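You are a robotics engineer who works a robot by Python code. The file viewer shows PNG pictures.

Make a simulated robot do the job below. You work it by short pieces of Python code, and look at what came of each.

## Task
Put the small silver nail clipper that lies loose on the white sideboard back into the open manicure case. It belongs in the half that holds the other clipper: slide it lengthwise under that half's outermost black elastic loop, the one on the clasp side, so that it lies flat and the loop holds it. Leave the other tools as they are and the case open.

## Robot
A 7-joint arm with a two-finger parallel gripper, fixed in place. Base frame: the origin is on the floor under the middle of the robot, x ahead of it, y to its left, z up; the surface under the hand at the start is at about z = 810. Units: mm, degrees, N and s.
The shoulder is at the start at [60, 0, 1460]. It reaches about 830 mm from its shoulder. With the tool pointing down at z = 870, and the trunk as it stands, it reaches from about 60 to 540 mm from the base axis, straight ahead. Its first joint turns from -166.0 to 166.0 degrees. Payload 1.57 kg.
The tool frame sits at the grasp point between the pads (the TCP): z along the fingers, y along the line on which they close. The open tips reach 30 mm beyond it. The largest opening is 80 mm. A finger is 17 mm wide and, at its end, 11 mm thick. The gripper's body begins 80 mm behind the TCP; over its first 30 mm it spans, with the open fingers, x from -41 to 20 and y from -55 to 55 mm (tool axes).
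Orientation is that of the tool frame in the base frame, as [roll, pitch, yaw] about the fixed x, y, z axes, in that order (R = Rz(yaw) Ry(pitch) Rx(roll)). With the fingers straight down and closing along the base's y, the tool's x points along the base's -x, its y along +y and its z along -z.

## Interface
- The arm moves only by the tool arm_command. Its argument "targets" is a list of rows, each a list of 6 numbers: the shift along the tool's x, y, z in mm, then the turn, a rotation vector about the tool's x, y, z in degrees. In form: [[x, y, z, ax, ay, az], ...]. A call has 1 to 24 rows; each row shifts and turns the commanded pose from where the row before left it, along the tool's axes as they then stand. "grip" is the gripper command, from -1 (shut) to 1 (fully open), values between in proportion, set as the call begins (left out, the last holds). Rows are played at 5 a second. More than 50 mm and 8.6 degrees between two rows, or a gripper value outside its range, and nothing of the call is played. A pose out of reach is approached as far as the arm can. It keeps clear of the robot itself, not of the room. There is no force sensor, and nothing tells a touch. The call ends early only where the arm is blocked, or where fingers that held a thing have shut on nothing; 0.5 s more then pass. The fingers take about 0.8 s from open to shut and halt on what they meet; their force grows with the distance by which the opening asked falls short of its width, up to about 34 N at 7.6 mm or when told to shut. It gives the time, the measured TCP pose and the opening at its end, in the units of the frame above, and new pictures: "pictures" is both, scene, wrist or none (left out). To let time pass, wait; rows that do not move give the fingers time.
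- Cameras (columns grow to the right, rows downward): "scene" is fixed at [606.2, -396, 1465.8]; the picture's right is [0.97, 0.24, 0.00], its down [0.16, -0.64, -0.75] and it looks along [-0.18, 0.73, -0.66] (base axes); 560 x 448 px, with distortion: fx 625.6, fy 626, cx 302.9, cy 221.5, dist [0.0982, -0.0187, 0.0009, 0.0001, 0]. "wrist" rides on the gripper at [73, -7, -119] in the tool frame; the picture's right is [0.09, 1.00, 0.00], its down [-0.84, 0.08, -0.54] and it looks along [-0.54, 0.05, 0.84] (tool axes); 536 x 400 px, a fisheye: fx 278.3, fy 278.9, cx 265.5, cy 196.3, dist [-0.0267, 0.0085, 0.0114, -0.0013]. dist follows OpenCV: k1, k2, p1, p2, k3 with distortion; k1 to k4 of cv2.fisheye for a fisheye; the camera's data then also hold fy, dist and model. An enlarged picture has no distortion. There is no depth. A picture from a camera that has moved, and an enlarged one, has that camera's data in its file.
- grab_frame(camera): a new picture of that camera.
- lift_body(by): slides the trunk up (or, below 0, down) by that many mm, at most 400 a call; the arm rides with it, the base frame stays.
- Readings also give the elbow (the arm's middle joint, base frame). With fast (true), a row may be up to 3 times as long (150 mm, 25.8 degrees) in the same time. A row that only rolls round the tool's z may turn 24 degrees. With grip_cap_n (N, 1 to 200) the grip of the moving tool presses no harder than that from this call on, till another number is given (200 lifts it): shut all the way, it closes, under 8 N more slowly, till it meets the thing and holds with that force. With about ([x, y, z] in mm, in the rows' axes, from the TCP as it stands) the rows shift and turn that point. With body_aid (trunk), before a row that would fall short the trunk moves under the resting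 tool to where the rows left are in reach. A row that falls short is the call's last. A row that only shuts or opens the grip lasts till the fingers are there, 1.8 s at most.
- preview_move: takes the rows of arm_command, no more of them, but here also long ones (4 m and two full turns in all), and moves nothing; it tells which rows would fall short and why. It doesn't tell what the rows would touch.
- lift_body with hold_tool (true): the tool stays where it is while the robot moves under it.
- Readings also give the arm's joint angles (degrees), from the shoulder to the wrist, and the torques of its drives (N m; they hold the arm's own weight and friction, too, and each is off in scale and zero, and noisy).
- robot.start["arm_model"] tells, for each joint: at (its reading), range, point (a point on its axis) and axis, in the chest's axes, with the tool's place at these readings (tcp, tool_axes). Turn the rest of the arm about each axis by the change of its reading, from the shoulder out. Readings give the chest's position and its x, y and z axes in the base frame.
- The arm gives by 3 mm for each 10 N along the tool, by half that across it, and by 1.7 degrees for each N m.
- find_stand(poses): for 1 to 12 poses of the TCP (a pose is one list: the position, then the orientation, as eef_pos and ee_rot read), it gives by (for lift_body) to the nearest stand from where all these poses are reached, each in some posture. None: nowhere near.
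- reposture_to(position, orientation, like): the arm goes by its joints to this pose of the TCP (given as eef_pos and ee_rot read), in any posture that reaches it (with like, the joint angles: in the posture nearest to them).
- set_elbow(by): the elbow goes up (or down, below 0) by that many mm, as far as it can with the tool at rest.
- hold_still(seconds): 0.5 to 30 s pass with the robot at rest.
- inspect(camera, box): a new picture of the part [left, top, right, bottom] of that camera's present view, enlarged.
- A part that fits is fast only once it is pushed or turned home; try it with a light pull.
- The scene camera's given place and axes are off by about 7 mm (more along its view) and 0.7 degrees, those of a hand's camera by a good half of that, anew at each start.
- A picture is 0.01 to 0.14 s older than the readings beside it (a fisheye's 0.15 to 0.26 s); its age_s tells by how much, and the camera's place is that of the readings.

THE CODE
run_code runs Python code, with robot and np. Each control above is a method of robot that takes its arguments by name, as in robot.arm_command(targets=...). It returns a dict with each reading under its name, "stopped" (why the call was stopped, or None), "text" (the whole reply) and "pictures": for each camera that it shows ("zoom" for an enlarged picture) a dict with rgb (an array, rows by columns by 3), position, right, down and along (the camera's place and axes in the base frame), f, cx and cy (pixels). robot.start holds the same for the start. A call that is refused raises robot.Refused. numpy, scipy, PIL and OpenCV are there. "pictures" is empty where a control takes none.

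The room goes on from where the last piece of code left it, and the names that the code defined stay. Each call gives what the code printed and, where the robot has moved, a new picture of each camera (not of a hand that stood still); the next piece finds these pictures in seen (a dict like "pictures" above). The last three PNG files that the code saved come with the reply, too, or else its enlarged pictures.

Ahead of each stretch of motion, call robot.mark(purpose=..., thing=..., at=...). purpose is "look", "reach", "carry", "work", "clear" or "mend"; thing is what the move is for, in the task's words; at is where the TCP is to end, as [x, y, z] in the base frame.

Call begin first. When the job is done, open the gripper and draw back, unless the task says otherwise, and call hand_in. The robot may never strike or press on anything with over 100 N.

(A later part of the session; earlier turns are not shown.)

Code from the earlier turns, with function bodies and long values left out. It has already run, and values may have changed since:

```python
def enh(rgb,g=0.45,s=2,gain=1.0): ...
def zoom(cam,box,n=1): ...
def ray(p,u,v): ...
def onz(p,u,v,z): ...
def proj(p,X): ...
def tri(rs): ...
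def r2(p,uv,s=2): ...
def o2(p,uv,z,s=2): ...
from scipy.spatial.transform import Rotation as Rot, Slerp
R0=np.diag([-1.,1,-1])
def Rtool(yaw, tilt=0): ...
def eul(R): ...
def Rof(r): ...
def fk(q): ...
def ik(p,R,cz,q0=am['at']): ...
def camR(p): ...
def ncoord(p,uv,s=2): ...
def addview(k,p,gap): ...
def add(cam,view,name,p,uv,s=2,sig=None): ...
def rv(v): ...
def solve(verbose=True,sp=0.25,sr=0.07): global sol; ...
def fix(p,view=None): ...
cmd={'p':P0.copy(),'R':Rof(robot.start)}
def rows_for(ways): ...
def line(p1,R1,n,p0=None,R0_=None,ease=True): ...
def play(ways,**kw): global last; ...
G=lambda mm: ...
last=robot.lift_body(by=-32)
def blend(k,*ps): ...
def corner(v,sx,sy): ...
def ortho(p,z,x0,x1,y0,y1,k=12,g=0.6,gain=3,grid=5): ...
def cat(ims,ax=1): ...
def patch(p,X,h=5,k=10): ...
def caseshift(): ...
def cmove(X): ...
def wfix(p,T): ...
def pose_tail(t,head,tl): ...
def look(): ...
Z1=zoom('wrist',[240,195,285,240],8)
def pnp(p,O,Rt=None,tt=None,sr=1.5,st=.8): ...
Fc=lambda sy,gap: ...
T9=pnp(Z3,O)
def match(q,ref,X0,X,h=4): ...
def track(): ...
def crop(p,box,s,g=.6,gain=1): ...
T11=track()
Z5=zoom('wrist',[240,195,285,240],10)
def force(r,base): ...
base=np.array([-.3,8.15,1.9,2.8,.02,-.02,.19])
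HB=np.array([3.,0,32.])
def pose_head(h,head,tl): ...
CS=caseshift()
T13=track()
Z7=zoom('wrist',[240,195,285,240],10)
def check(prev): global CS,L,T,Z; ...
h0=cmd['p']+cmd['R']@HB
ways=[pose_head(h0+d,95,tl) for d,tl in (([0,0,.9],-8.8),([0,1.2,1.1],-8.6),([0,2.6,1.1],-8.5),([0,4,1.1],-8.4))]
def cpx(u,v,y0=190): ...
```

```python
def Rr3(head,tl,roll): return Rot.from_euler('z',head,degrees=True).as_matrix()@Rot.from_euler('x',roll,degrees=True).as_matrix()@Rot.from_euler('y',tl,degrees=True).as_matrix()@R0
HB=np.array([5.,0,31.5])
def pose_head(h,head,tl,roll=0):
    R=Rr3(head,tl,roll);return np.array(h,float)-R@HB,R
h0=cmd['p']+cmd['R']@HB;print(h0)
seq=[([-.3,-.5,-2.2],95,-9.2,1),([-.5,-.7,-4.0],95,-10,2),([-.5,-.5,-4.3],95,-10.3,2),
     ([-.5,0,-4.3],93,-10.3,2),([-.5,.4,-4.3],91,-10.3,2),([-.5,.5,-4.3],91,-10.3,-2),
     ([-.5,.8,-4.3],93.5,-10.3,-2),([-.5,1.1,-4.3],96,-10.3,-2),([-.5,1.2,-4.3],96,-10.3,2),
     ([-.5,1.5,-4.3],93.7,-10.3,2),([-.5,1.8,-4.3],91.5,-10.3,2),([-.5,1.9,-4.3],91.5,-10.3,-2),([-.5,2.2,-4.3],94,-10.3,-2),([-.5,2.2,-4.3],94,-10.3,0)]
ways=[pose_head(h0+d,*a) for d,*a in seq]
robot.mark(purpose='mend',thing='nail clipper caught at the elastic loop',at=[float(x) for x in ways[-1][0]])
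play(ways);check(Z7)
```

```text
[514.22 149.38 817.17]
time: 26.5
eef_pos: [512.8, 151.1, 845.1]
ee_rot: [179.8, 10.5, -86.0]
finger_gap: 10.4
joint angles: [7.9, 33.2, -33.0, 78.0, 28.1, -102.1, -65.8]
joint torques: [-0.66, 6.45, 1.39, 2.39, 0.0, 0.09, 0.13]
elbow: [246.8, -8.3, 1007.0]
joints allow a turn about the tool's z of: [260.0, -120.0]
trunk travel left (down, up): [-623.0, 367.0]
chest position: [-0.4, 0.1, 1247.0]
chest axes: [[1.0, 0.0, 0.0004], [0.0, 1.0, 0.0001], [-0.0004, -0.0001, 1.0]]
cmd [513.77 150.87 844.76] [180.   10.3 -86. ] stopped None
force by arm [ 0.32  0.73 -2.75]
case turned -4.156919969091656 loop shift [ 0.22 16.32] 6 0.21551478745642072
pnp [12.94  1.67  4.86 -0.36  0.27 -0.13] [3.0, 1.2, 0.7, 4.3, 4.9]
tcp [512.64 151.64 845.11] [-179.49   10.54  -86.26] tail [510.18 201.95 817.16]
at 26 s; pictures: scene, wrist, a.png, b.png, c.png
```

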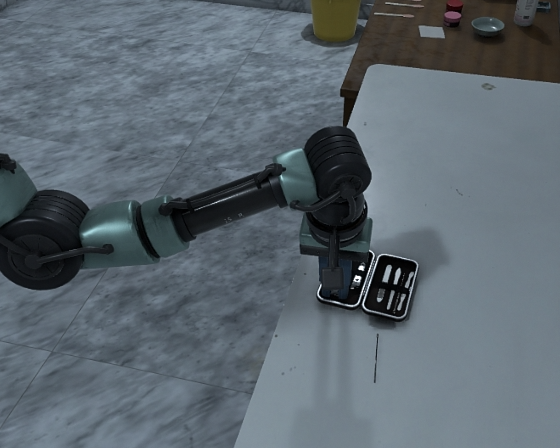

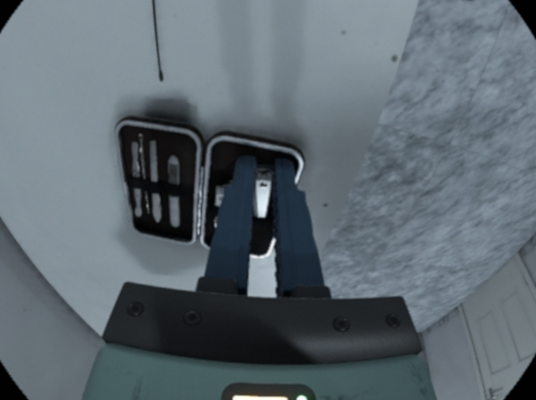

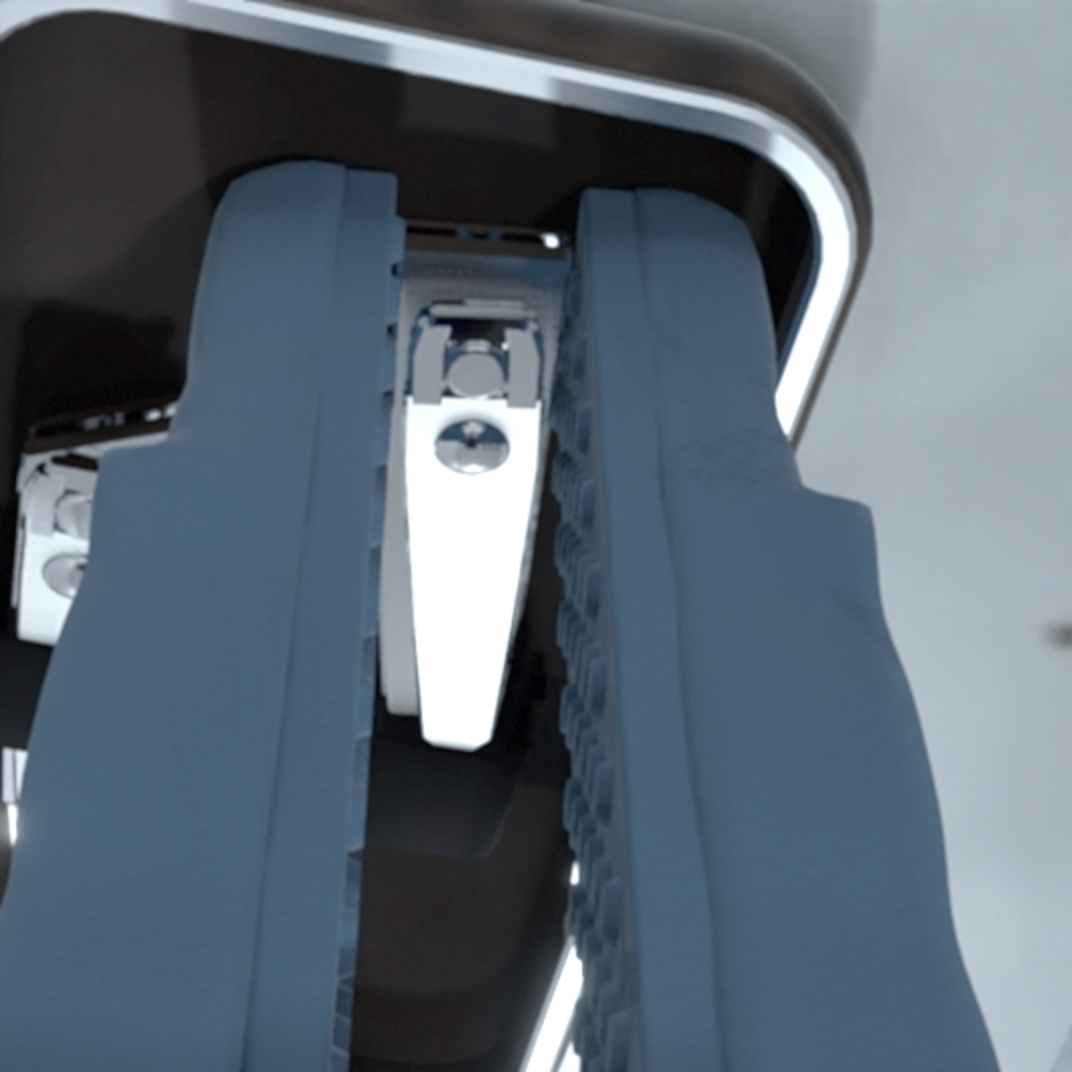

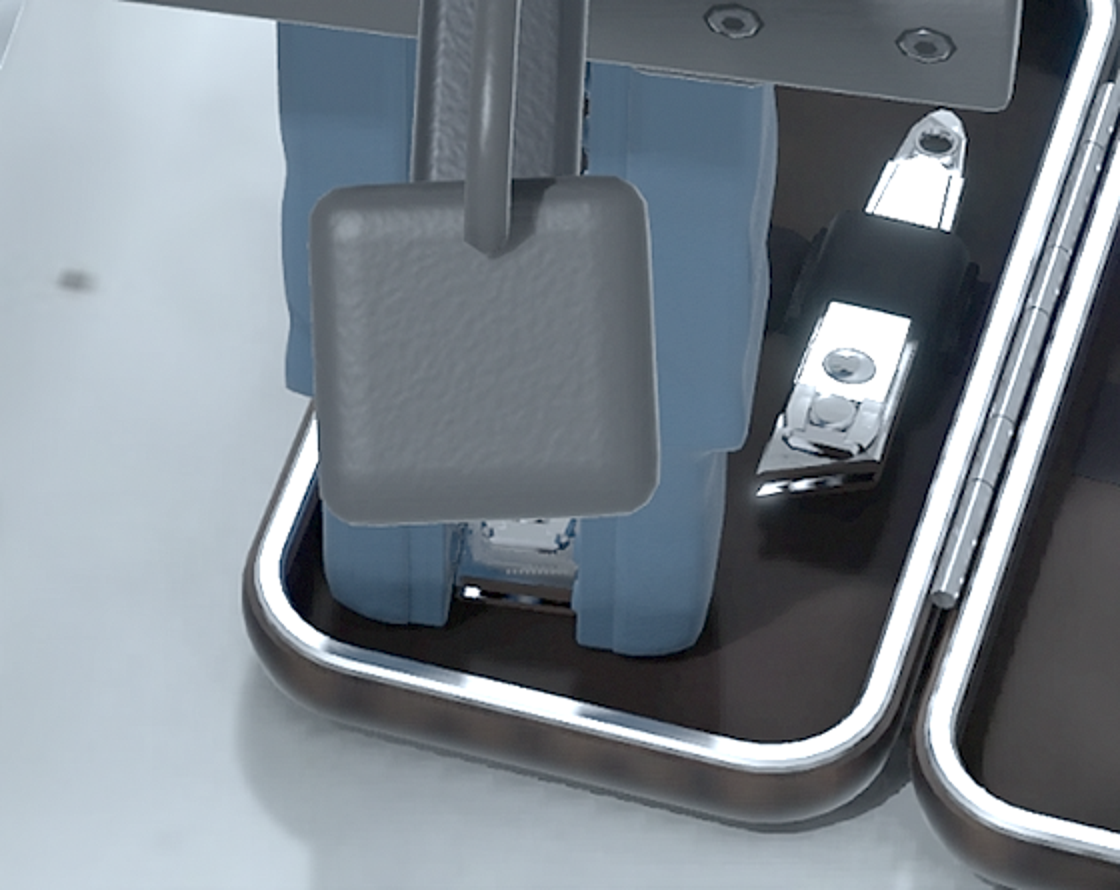

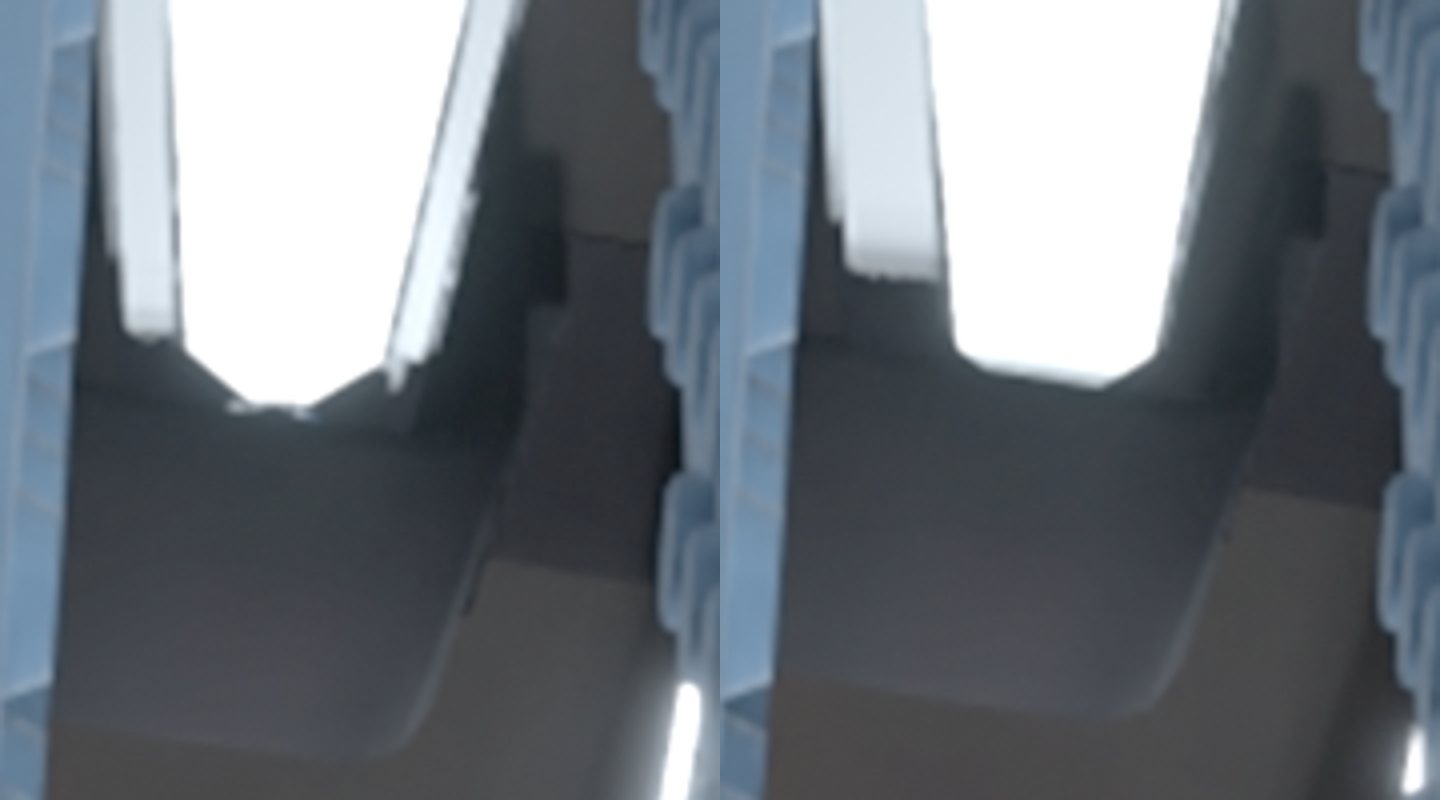

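```python
h0=cmd['p']+cmd['R']@HB
seq=[([-.2,.4,0],94.6,-8.3,-.5),([-.4,.8,.1],95.2,-6,-.5),([-.6,1.0,.5],95.3,-4,0),([-.8,1.0,1.3],95.2,-3,0)]
ways=[pose_head(h0+d,*a) for d,*a in seq]
robot.mark(purpose='work',thing='small silver nail clipper under the outermost elastic loop',at=[512,167,847])
play(ways);check(Z)
```

```text
time: 27.5
eef_pos: [511.9, 156.5, 845.1]
ee_rot: [-179.8, 3.3, -85.0]
finger_gap: 10.4
joint angles: [5.4, 35.1, -36.0, 76.9, 23.4, -104.0, -63.1]
joint torques: [-0.53, 7.46, 1.31, 2.48, -0.24, 0.05, 0.16]
elbow: [252.1, 0.9, 1015.6]
joints allow a turn about the tool's z of: [260.0, -120.0]
trunk travel left (down, up): [-623.0, 367.0]
chest position: [-0.2, 0.1, 1247.0]
chest axes: [[1.0, 0.0, 0.0002], [0.0, 1.0, 0.0001], [-0.0002, -0.0001, 1.0]]
cmd [512.61 155.91 845.89] [-180.     3.   -84.8] stopped None
force by arm [ 0.69 -0.44 -2.08]
case turned -4.192788890966419 loop shift [ 0.14 16.4 ] 6 0.21690201143989185
pnp [-0.42 -3.31 -0.58  0.02 -0.17 -0.58] [0.2, 0.6, 0.6, 0.8, 1.7]
tcp [511.82 156.04 845.23] [-179.9     3.54  -84.86] tail [508.21 202.49 811.34]
at 28 s; pictures: scene, wrist, a.png, b.png, c.png
```

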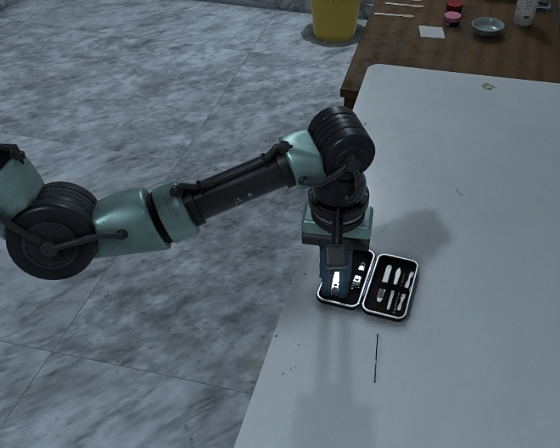

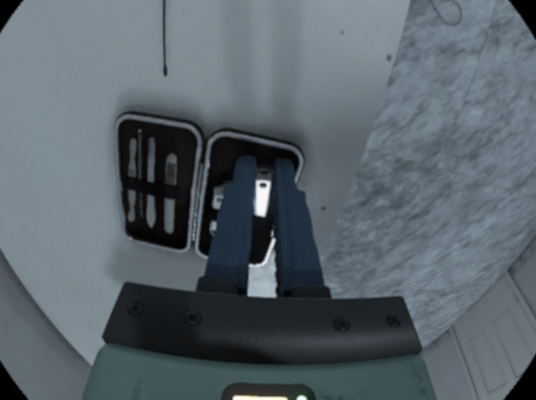

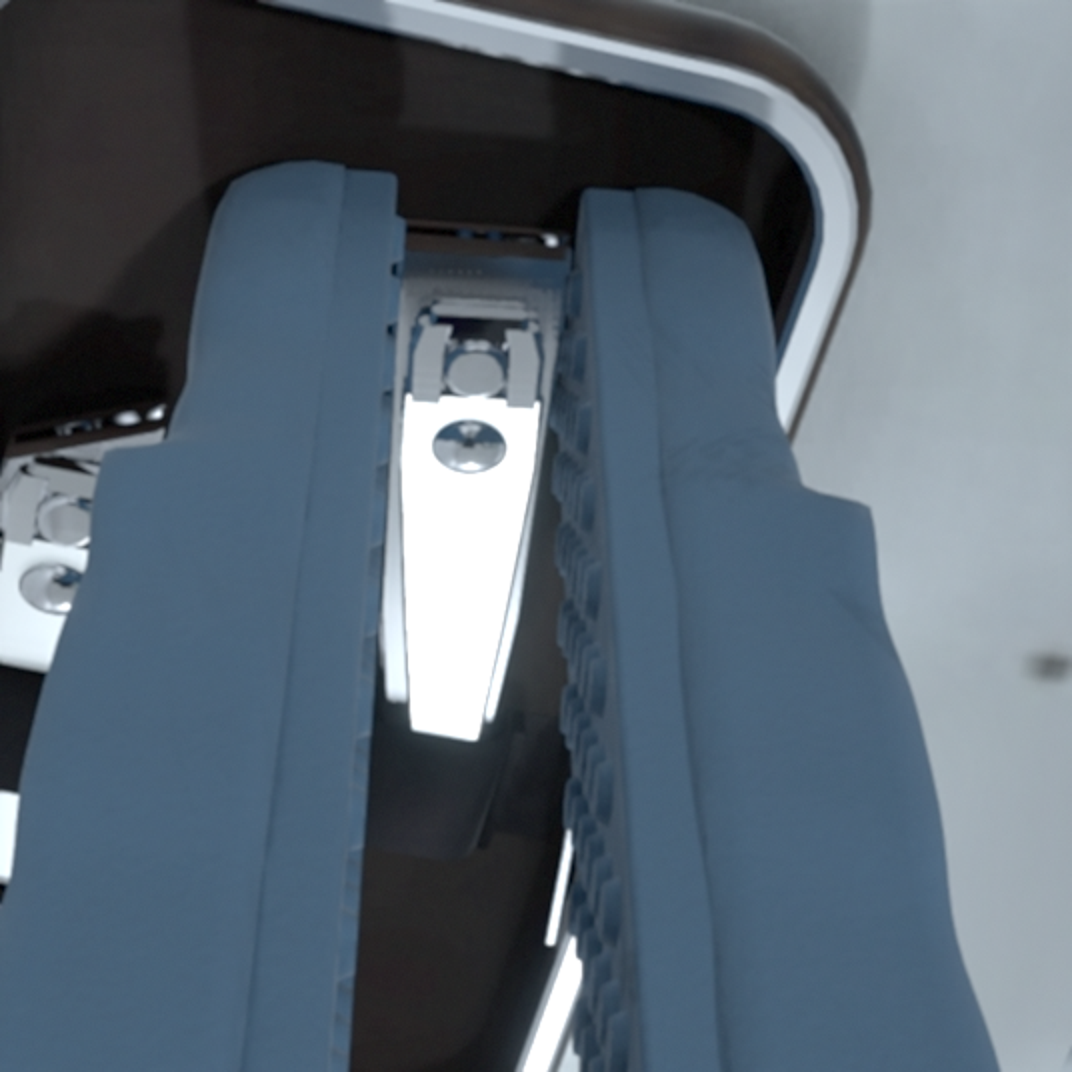

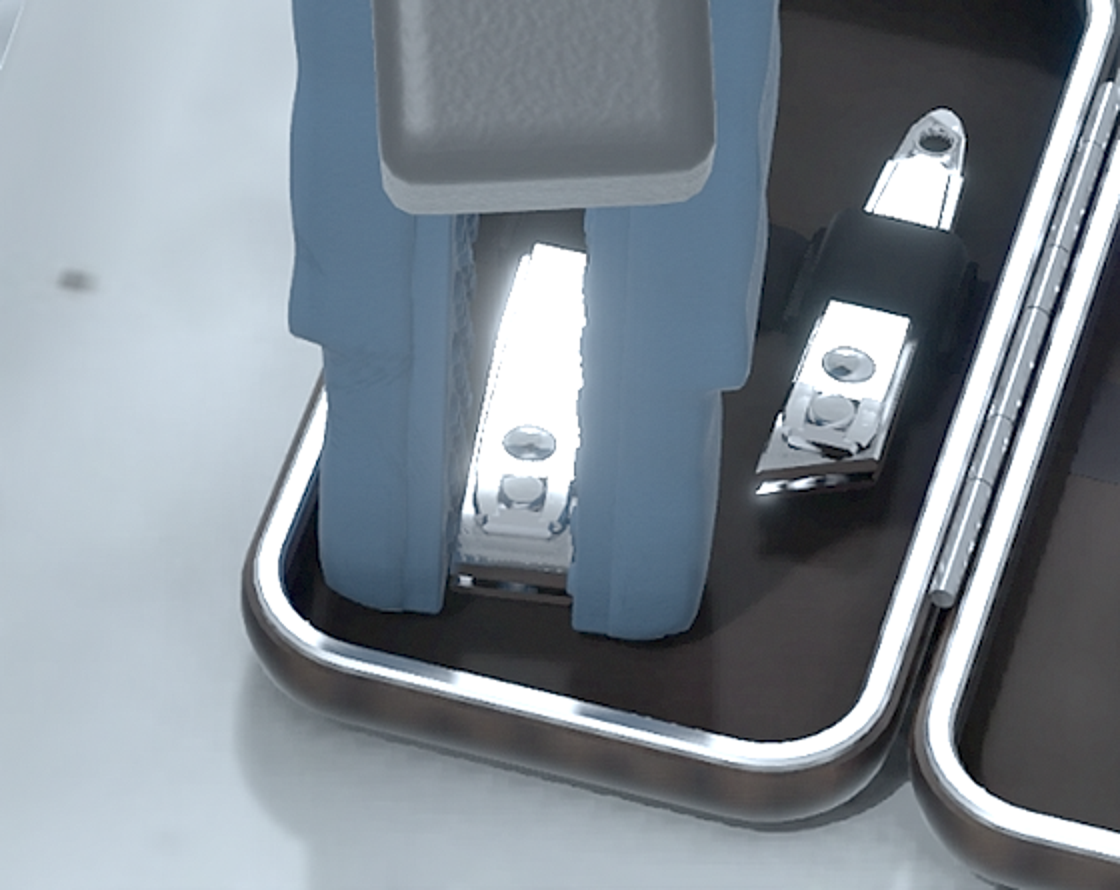

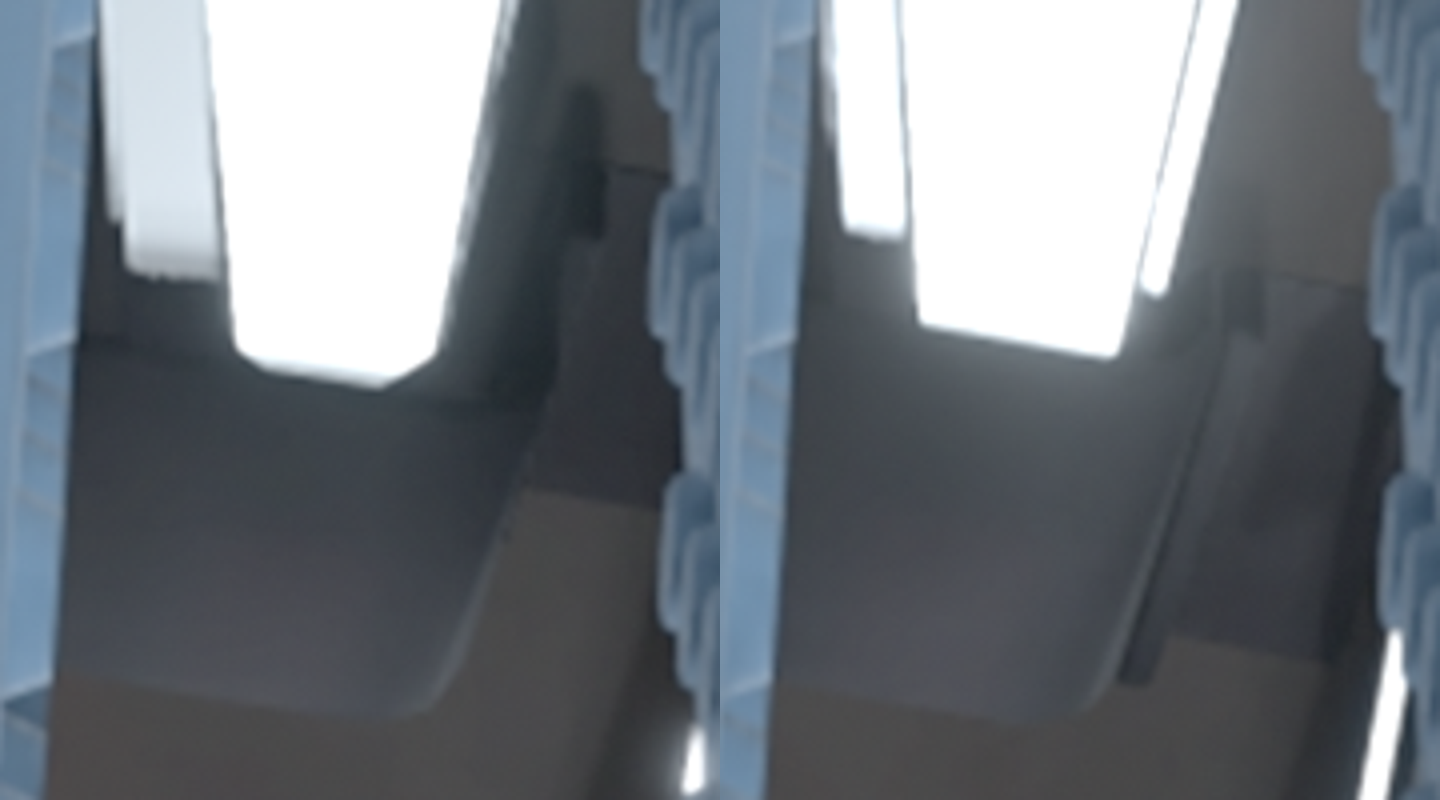

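```python
h0=cmd['p']+cmd['R']@HB
seq=[([0,.2,1.4],95,-2.2,0),([0,.8,2.4],94.6,-1.6,0),([0,2.2,2.4],94.1,-1.5,0),([0,3.6,2.3],93.7,-1.5,0),([0,5,2.2],93.3,-1.5,0),([0,6.3,2.2],93.1,-1.5,0)]
ways=[pose_head(h0+d,*a) for d,*a in seq]
play(ways,grip=-1,grip_cap_n=4);check(Z)
```

```text
time: 29.2
eef_pos: [512.7, 164.3, 846.8]
ee_rot: [179.8, 1.4, -87.2]
finger_gap: 10.8
joint angles: [3.2, 36.3, -36.0, 75.3, 22.5, -104.5, -59.6]
joint torques: [-0.91, 8.94, 2.02, 2.99, 0.14, 0.03, 0.24]
elbow: [258.8, 5.7, 1019.6]
joints allow a turn about the tool's z of: [250.0, -130.0]
trunk travel left (down, up): [-623.0, 367.0]
chest position: [0.0, 0.2, 1247.0]
chest axes: [[1.0, 0.0, 0.0], [0.0, 1.0, 0.0], [0.0, 0.0, 1.0]]
cmd [512.69 163.05 847.99] [180.    1.5 -86.9] stopped None
force by arm [-0.08  0.48  0.94]
case turned -4.625463892731759 loop shift [ 0.11 17.21] 6 0.2882392460509067
pnp [ 0.44 -0.07 -1.81 -0.04 -0.28 -0.27] [0.5, 0.3, 0.8, 0.5, 0.4]
tcp [512.48 163.58 847.1 ] [179.71   1.55 -87.  ] tail [510.41 208.91 811.61]
at 29 s; pictures: scene, wrist, a.png, b.png, c.png
```

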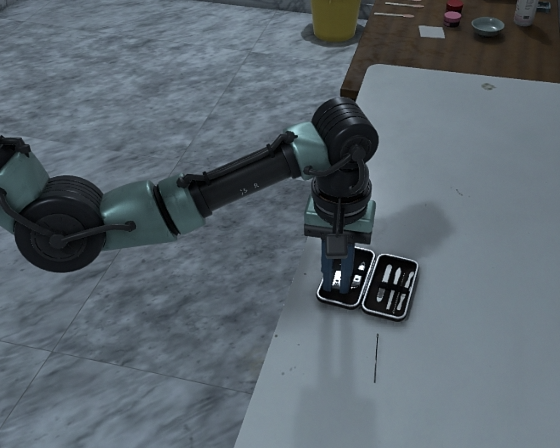

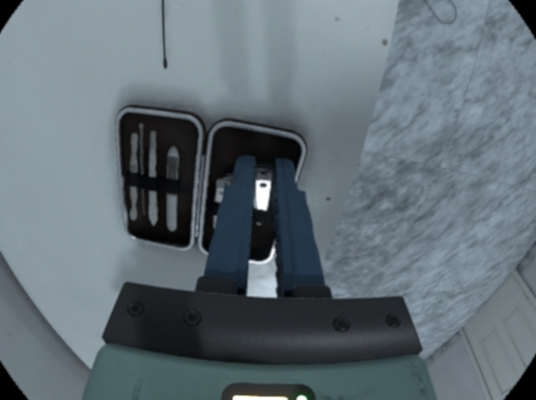

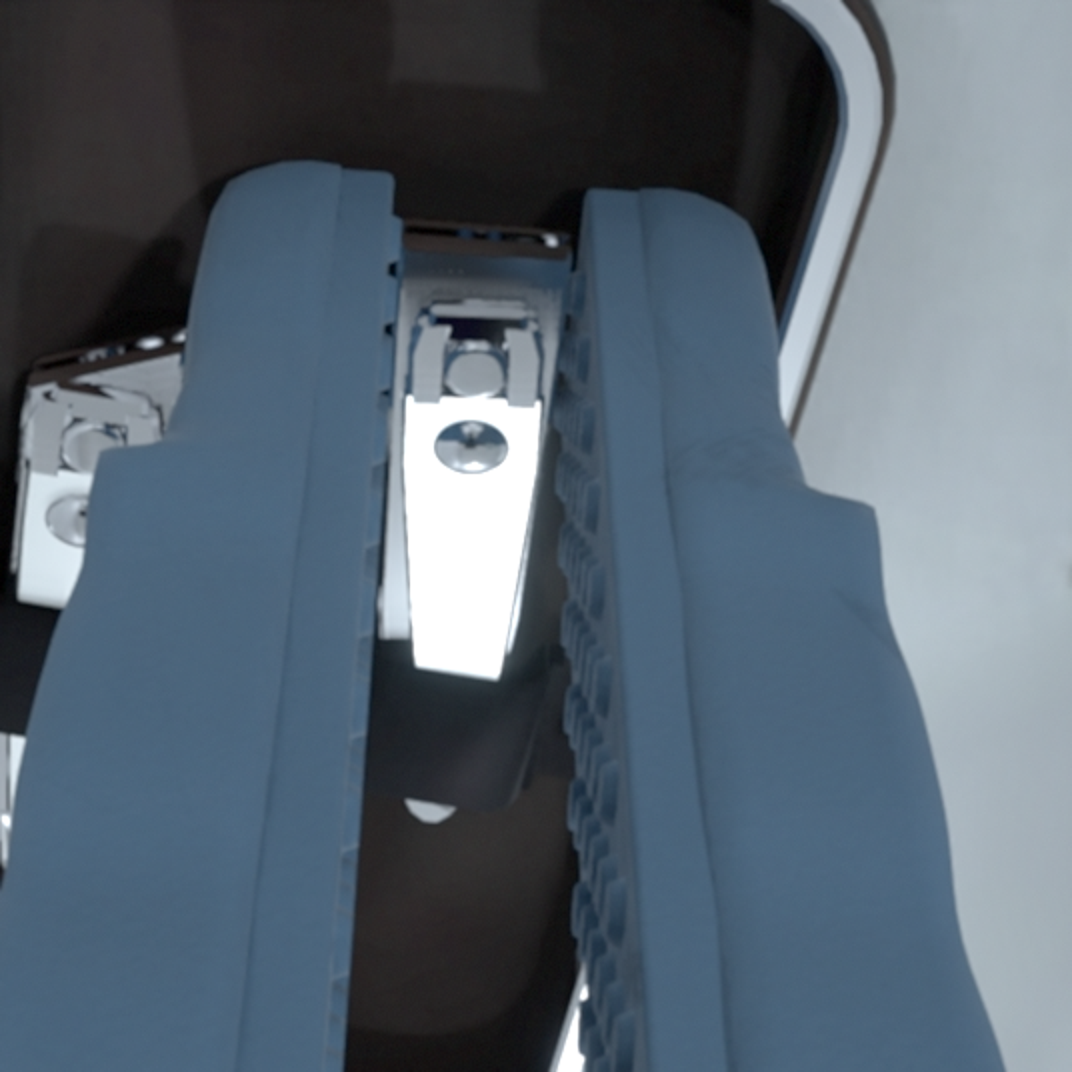

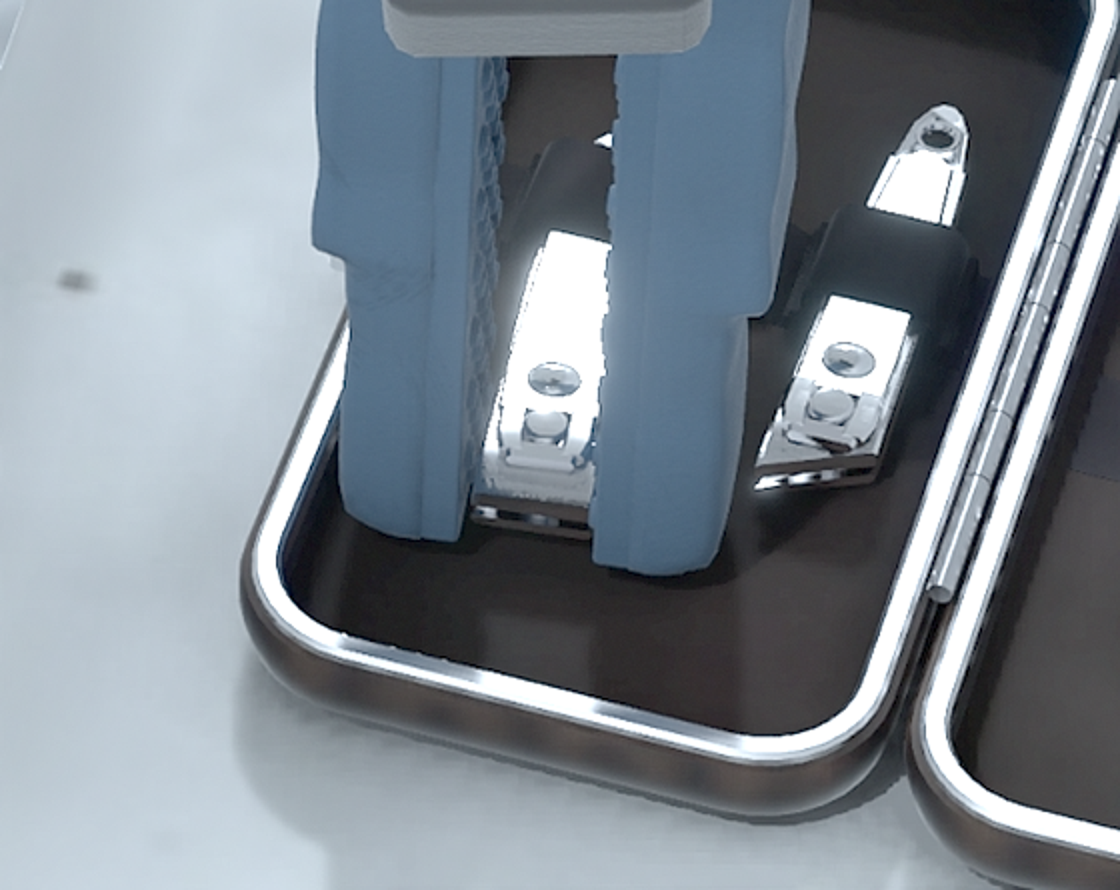

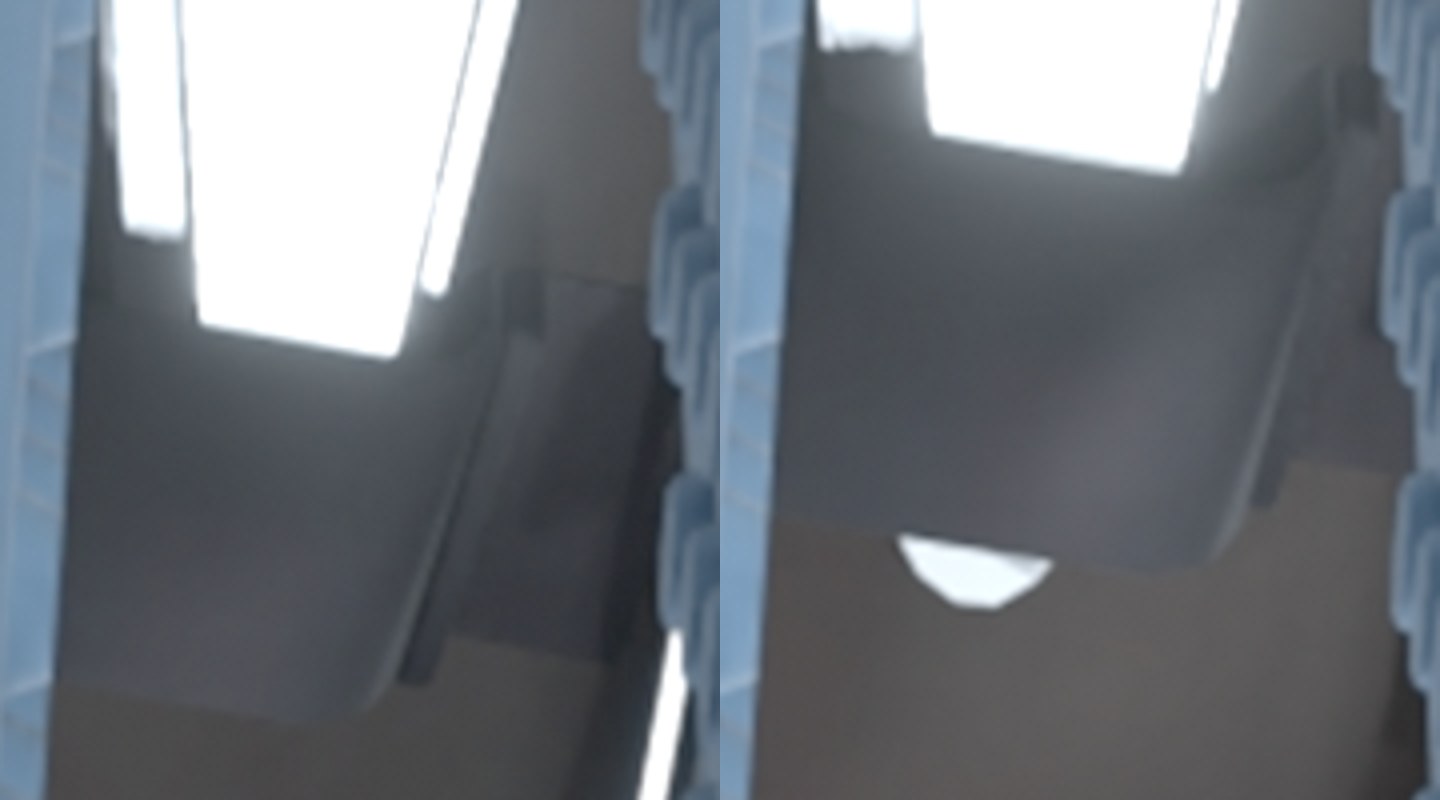

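```python
h0=cmd['p']+cmd['R']@HB
seq=[([-.1,1.4,0],93.1,-1.5,0),([-.2,2.8,-.1],93.1,-1.7,0),([-.3,3.9,-.3],93,-2.2,0),([-.3,4.1,-1.0],93,-2.8,0)]
ways=[pose_head(h0+d,*a) for d,*a in seq]
play(ways);check(Z)
def tocase(X): return np.array([510,182,0])+rv([0,0,-CS[0]])@(np.array(X,float)-[510,182,0]-[*CS[1],0])
print('tip centre in case',tocase(T[1]+30*T[0][:,2]))
```

```text
time: 30.2
eef_pos: [512.1, 168.1, 844.6]
ee_rot: [180.0, 2.7, -87.1]
finger_gap: 10.8
joint angles: [3.3, 35.7, -35.7, 75.8, 23.1, -103.7, -59.7]
joint torques: [-0.19, 8.4, 1.87, 3.24, 0.05, -0.02, 0.16]
elbow: [257.5, 6.6, 1016.7]
joints allow a turn about the tool's z of: [250.0, -130.0]
trunk travel left (down, up): [-623.0, 367.0]
chest position: [0.0, 0.2, 1247.0]
chest axes: [[1.0, 0.0, 0.0], [0.0, 1.0, 0.0], [0.0, 0.0, 1.0]]
cmd [512.44 166.43 847.08] [-180.     2.8  -87. ] stopped None
force by arm [-0.09  0.08  1.13]
case turned -5.473262330485952 loop shift [ 0.3  18.92] 6 0.30648397859309995
lost spot2 0.159778892993927
pnp [-0.    1.11 -0.73 -0.46 -0.85  1.81] [0.6, 1.0, 0.2, 0.6]
tcp [511.74 167.58 846.91] [-179.92    2.82  -87.05] tail [509.91 213.71 812.44]
tip centre in case [514.43 150.42 816.94]
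at 30 s; pictures: scene, wrist, a.png, b.png, c.png
```

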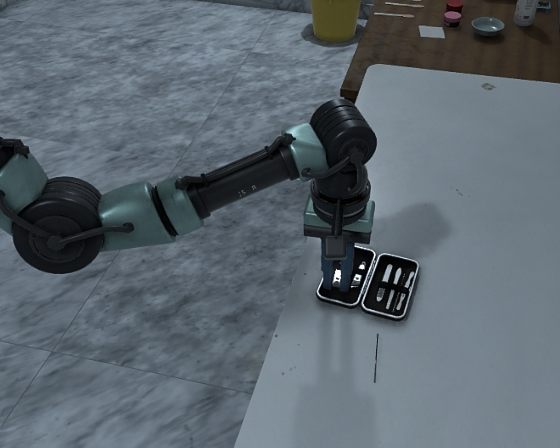

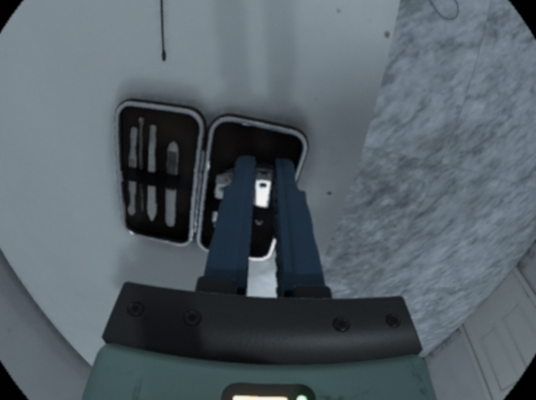

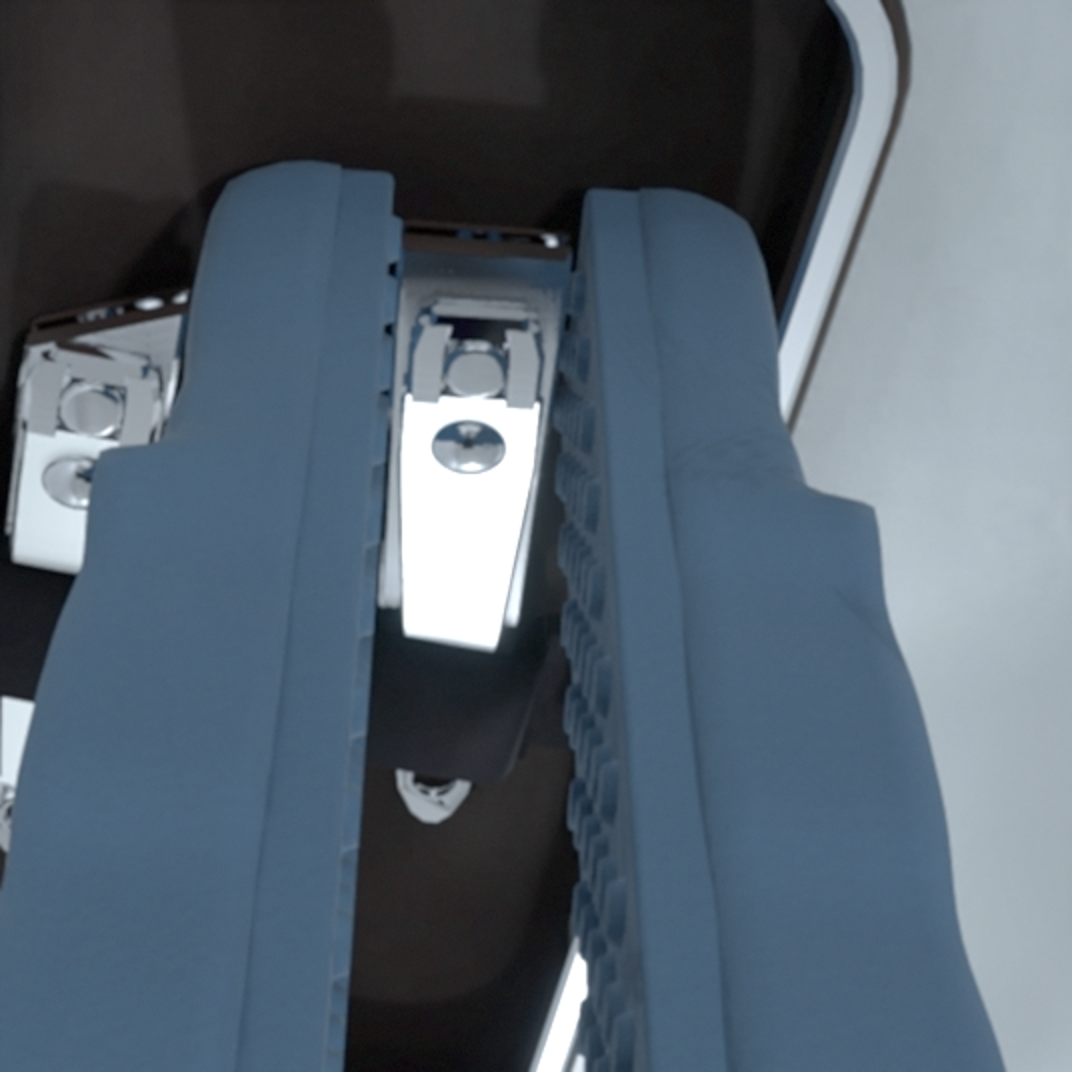

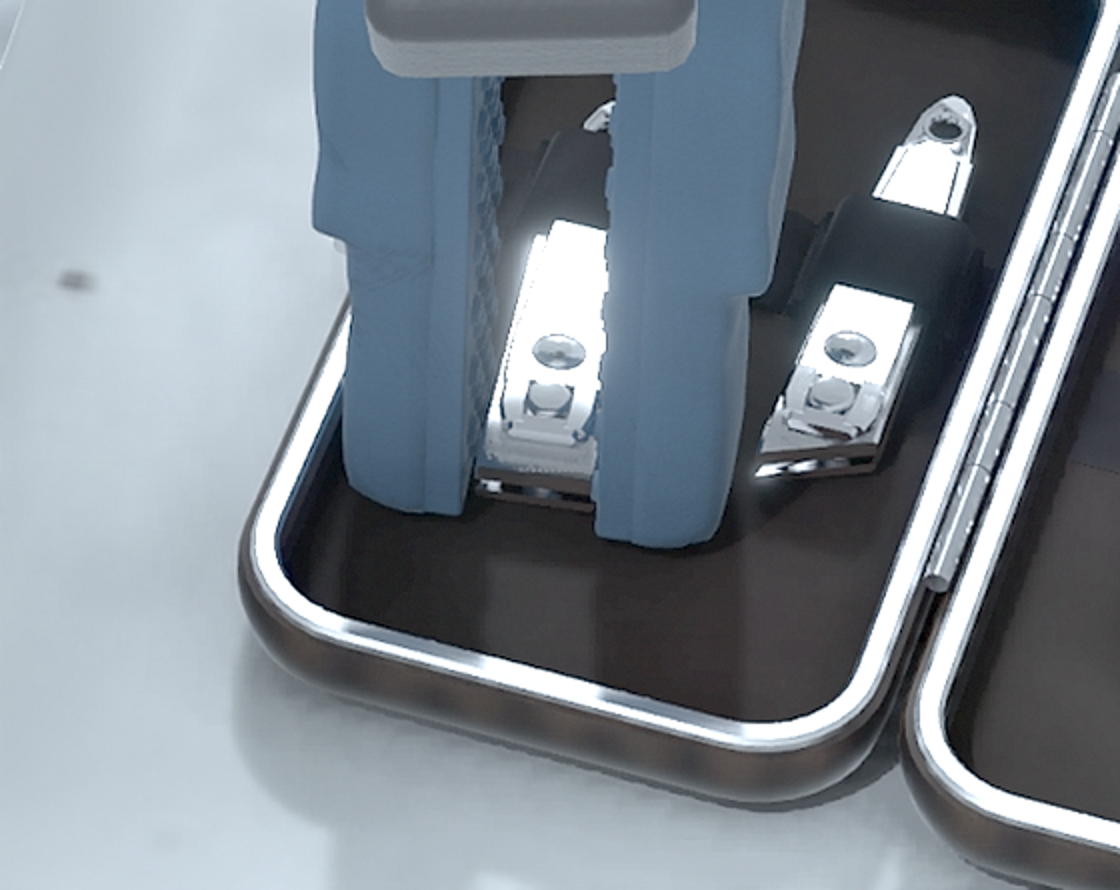

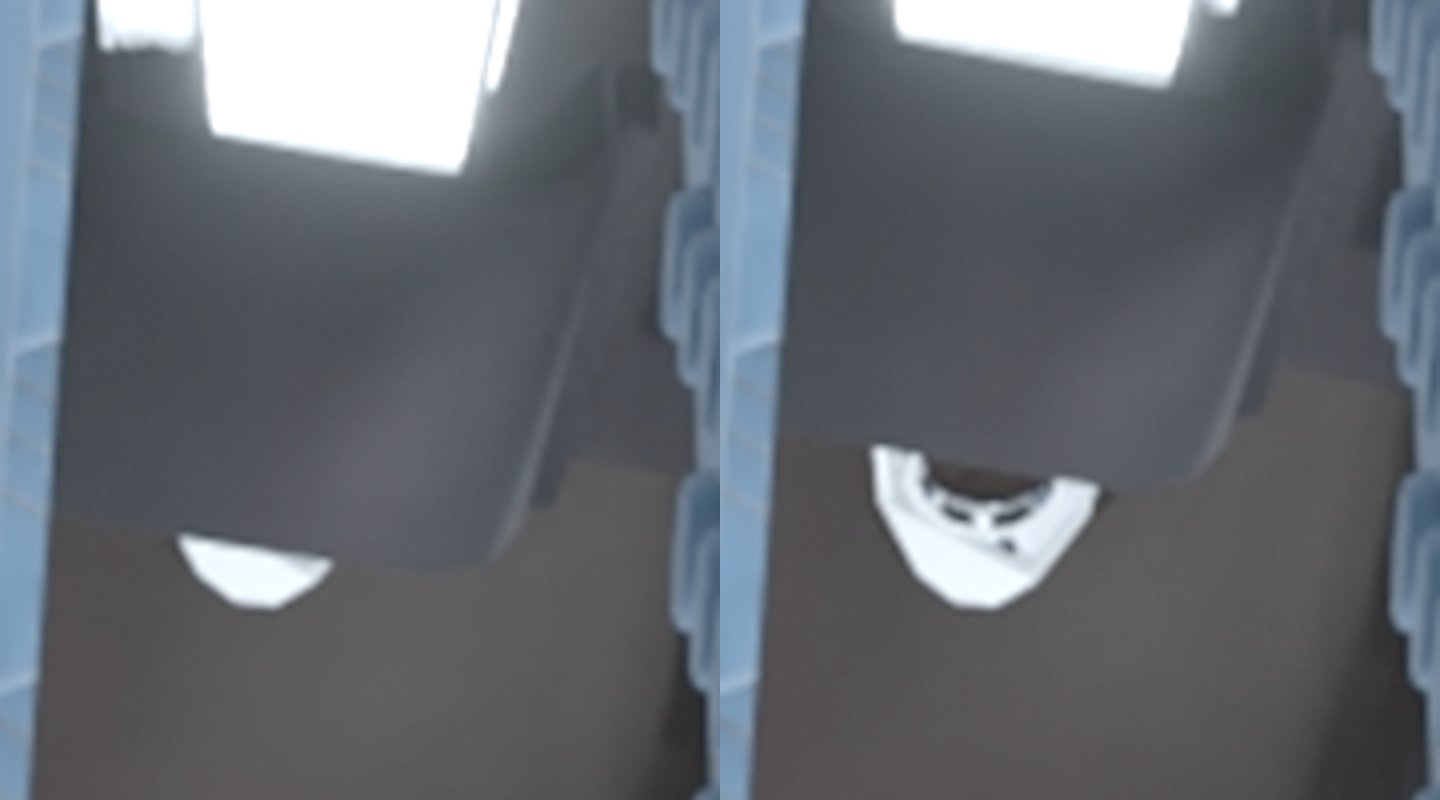

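```python
p0,Rc=cmd['p'].copy(),cmd['R']
robot.mark(purpose='clear',thing='small silver nail clipper',at=[float(x) for x in p0+[0,0,16]])
play([(p0,Rc),(p0+[0,0,2],Rc),(p0+[0,0,8],Rc),(p0+[0,0,16],Rc)],grip=G(14.2),grip_cap_n=10)
CS=caseshift();L=look()
```

```text
time: 31.4
eef_pos: [510.7, 166.6, 859.2]
ee_rot: [-179.9, 2.8, -87.1]
finger_gap: 14.1
joint angles: [3.6, 36.1, -35.4, 78.0, 23.4, -106.1, -59.3]
joint torques: [-0.64, 8.57, 2.05, 2.79, 0.15, -0.12, 0.15]
elbow: [254.9, 4.0, 1021.0]
joints allow a turn about the tool's z of: [250.0, -130.0]
trunk travel left (down, up): [-623.0, 367.0]
chest position: [0.0, 0.2, 1247.0]
chest axes: [[1.0, 0.0, 0.0], [0.0, 1.0, 0.0], [0.0, 0.0, 1.0]]
cmd [512.44 166.43 863.08] [-180.     2.8  -87. ] stopped None
case turned -4.836386807021249 loop shift [-2.63 18.78] 6 3.3263799805808922
at 31 s; pictures: scene, wrist, a.png, b.png
```

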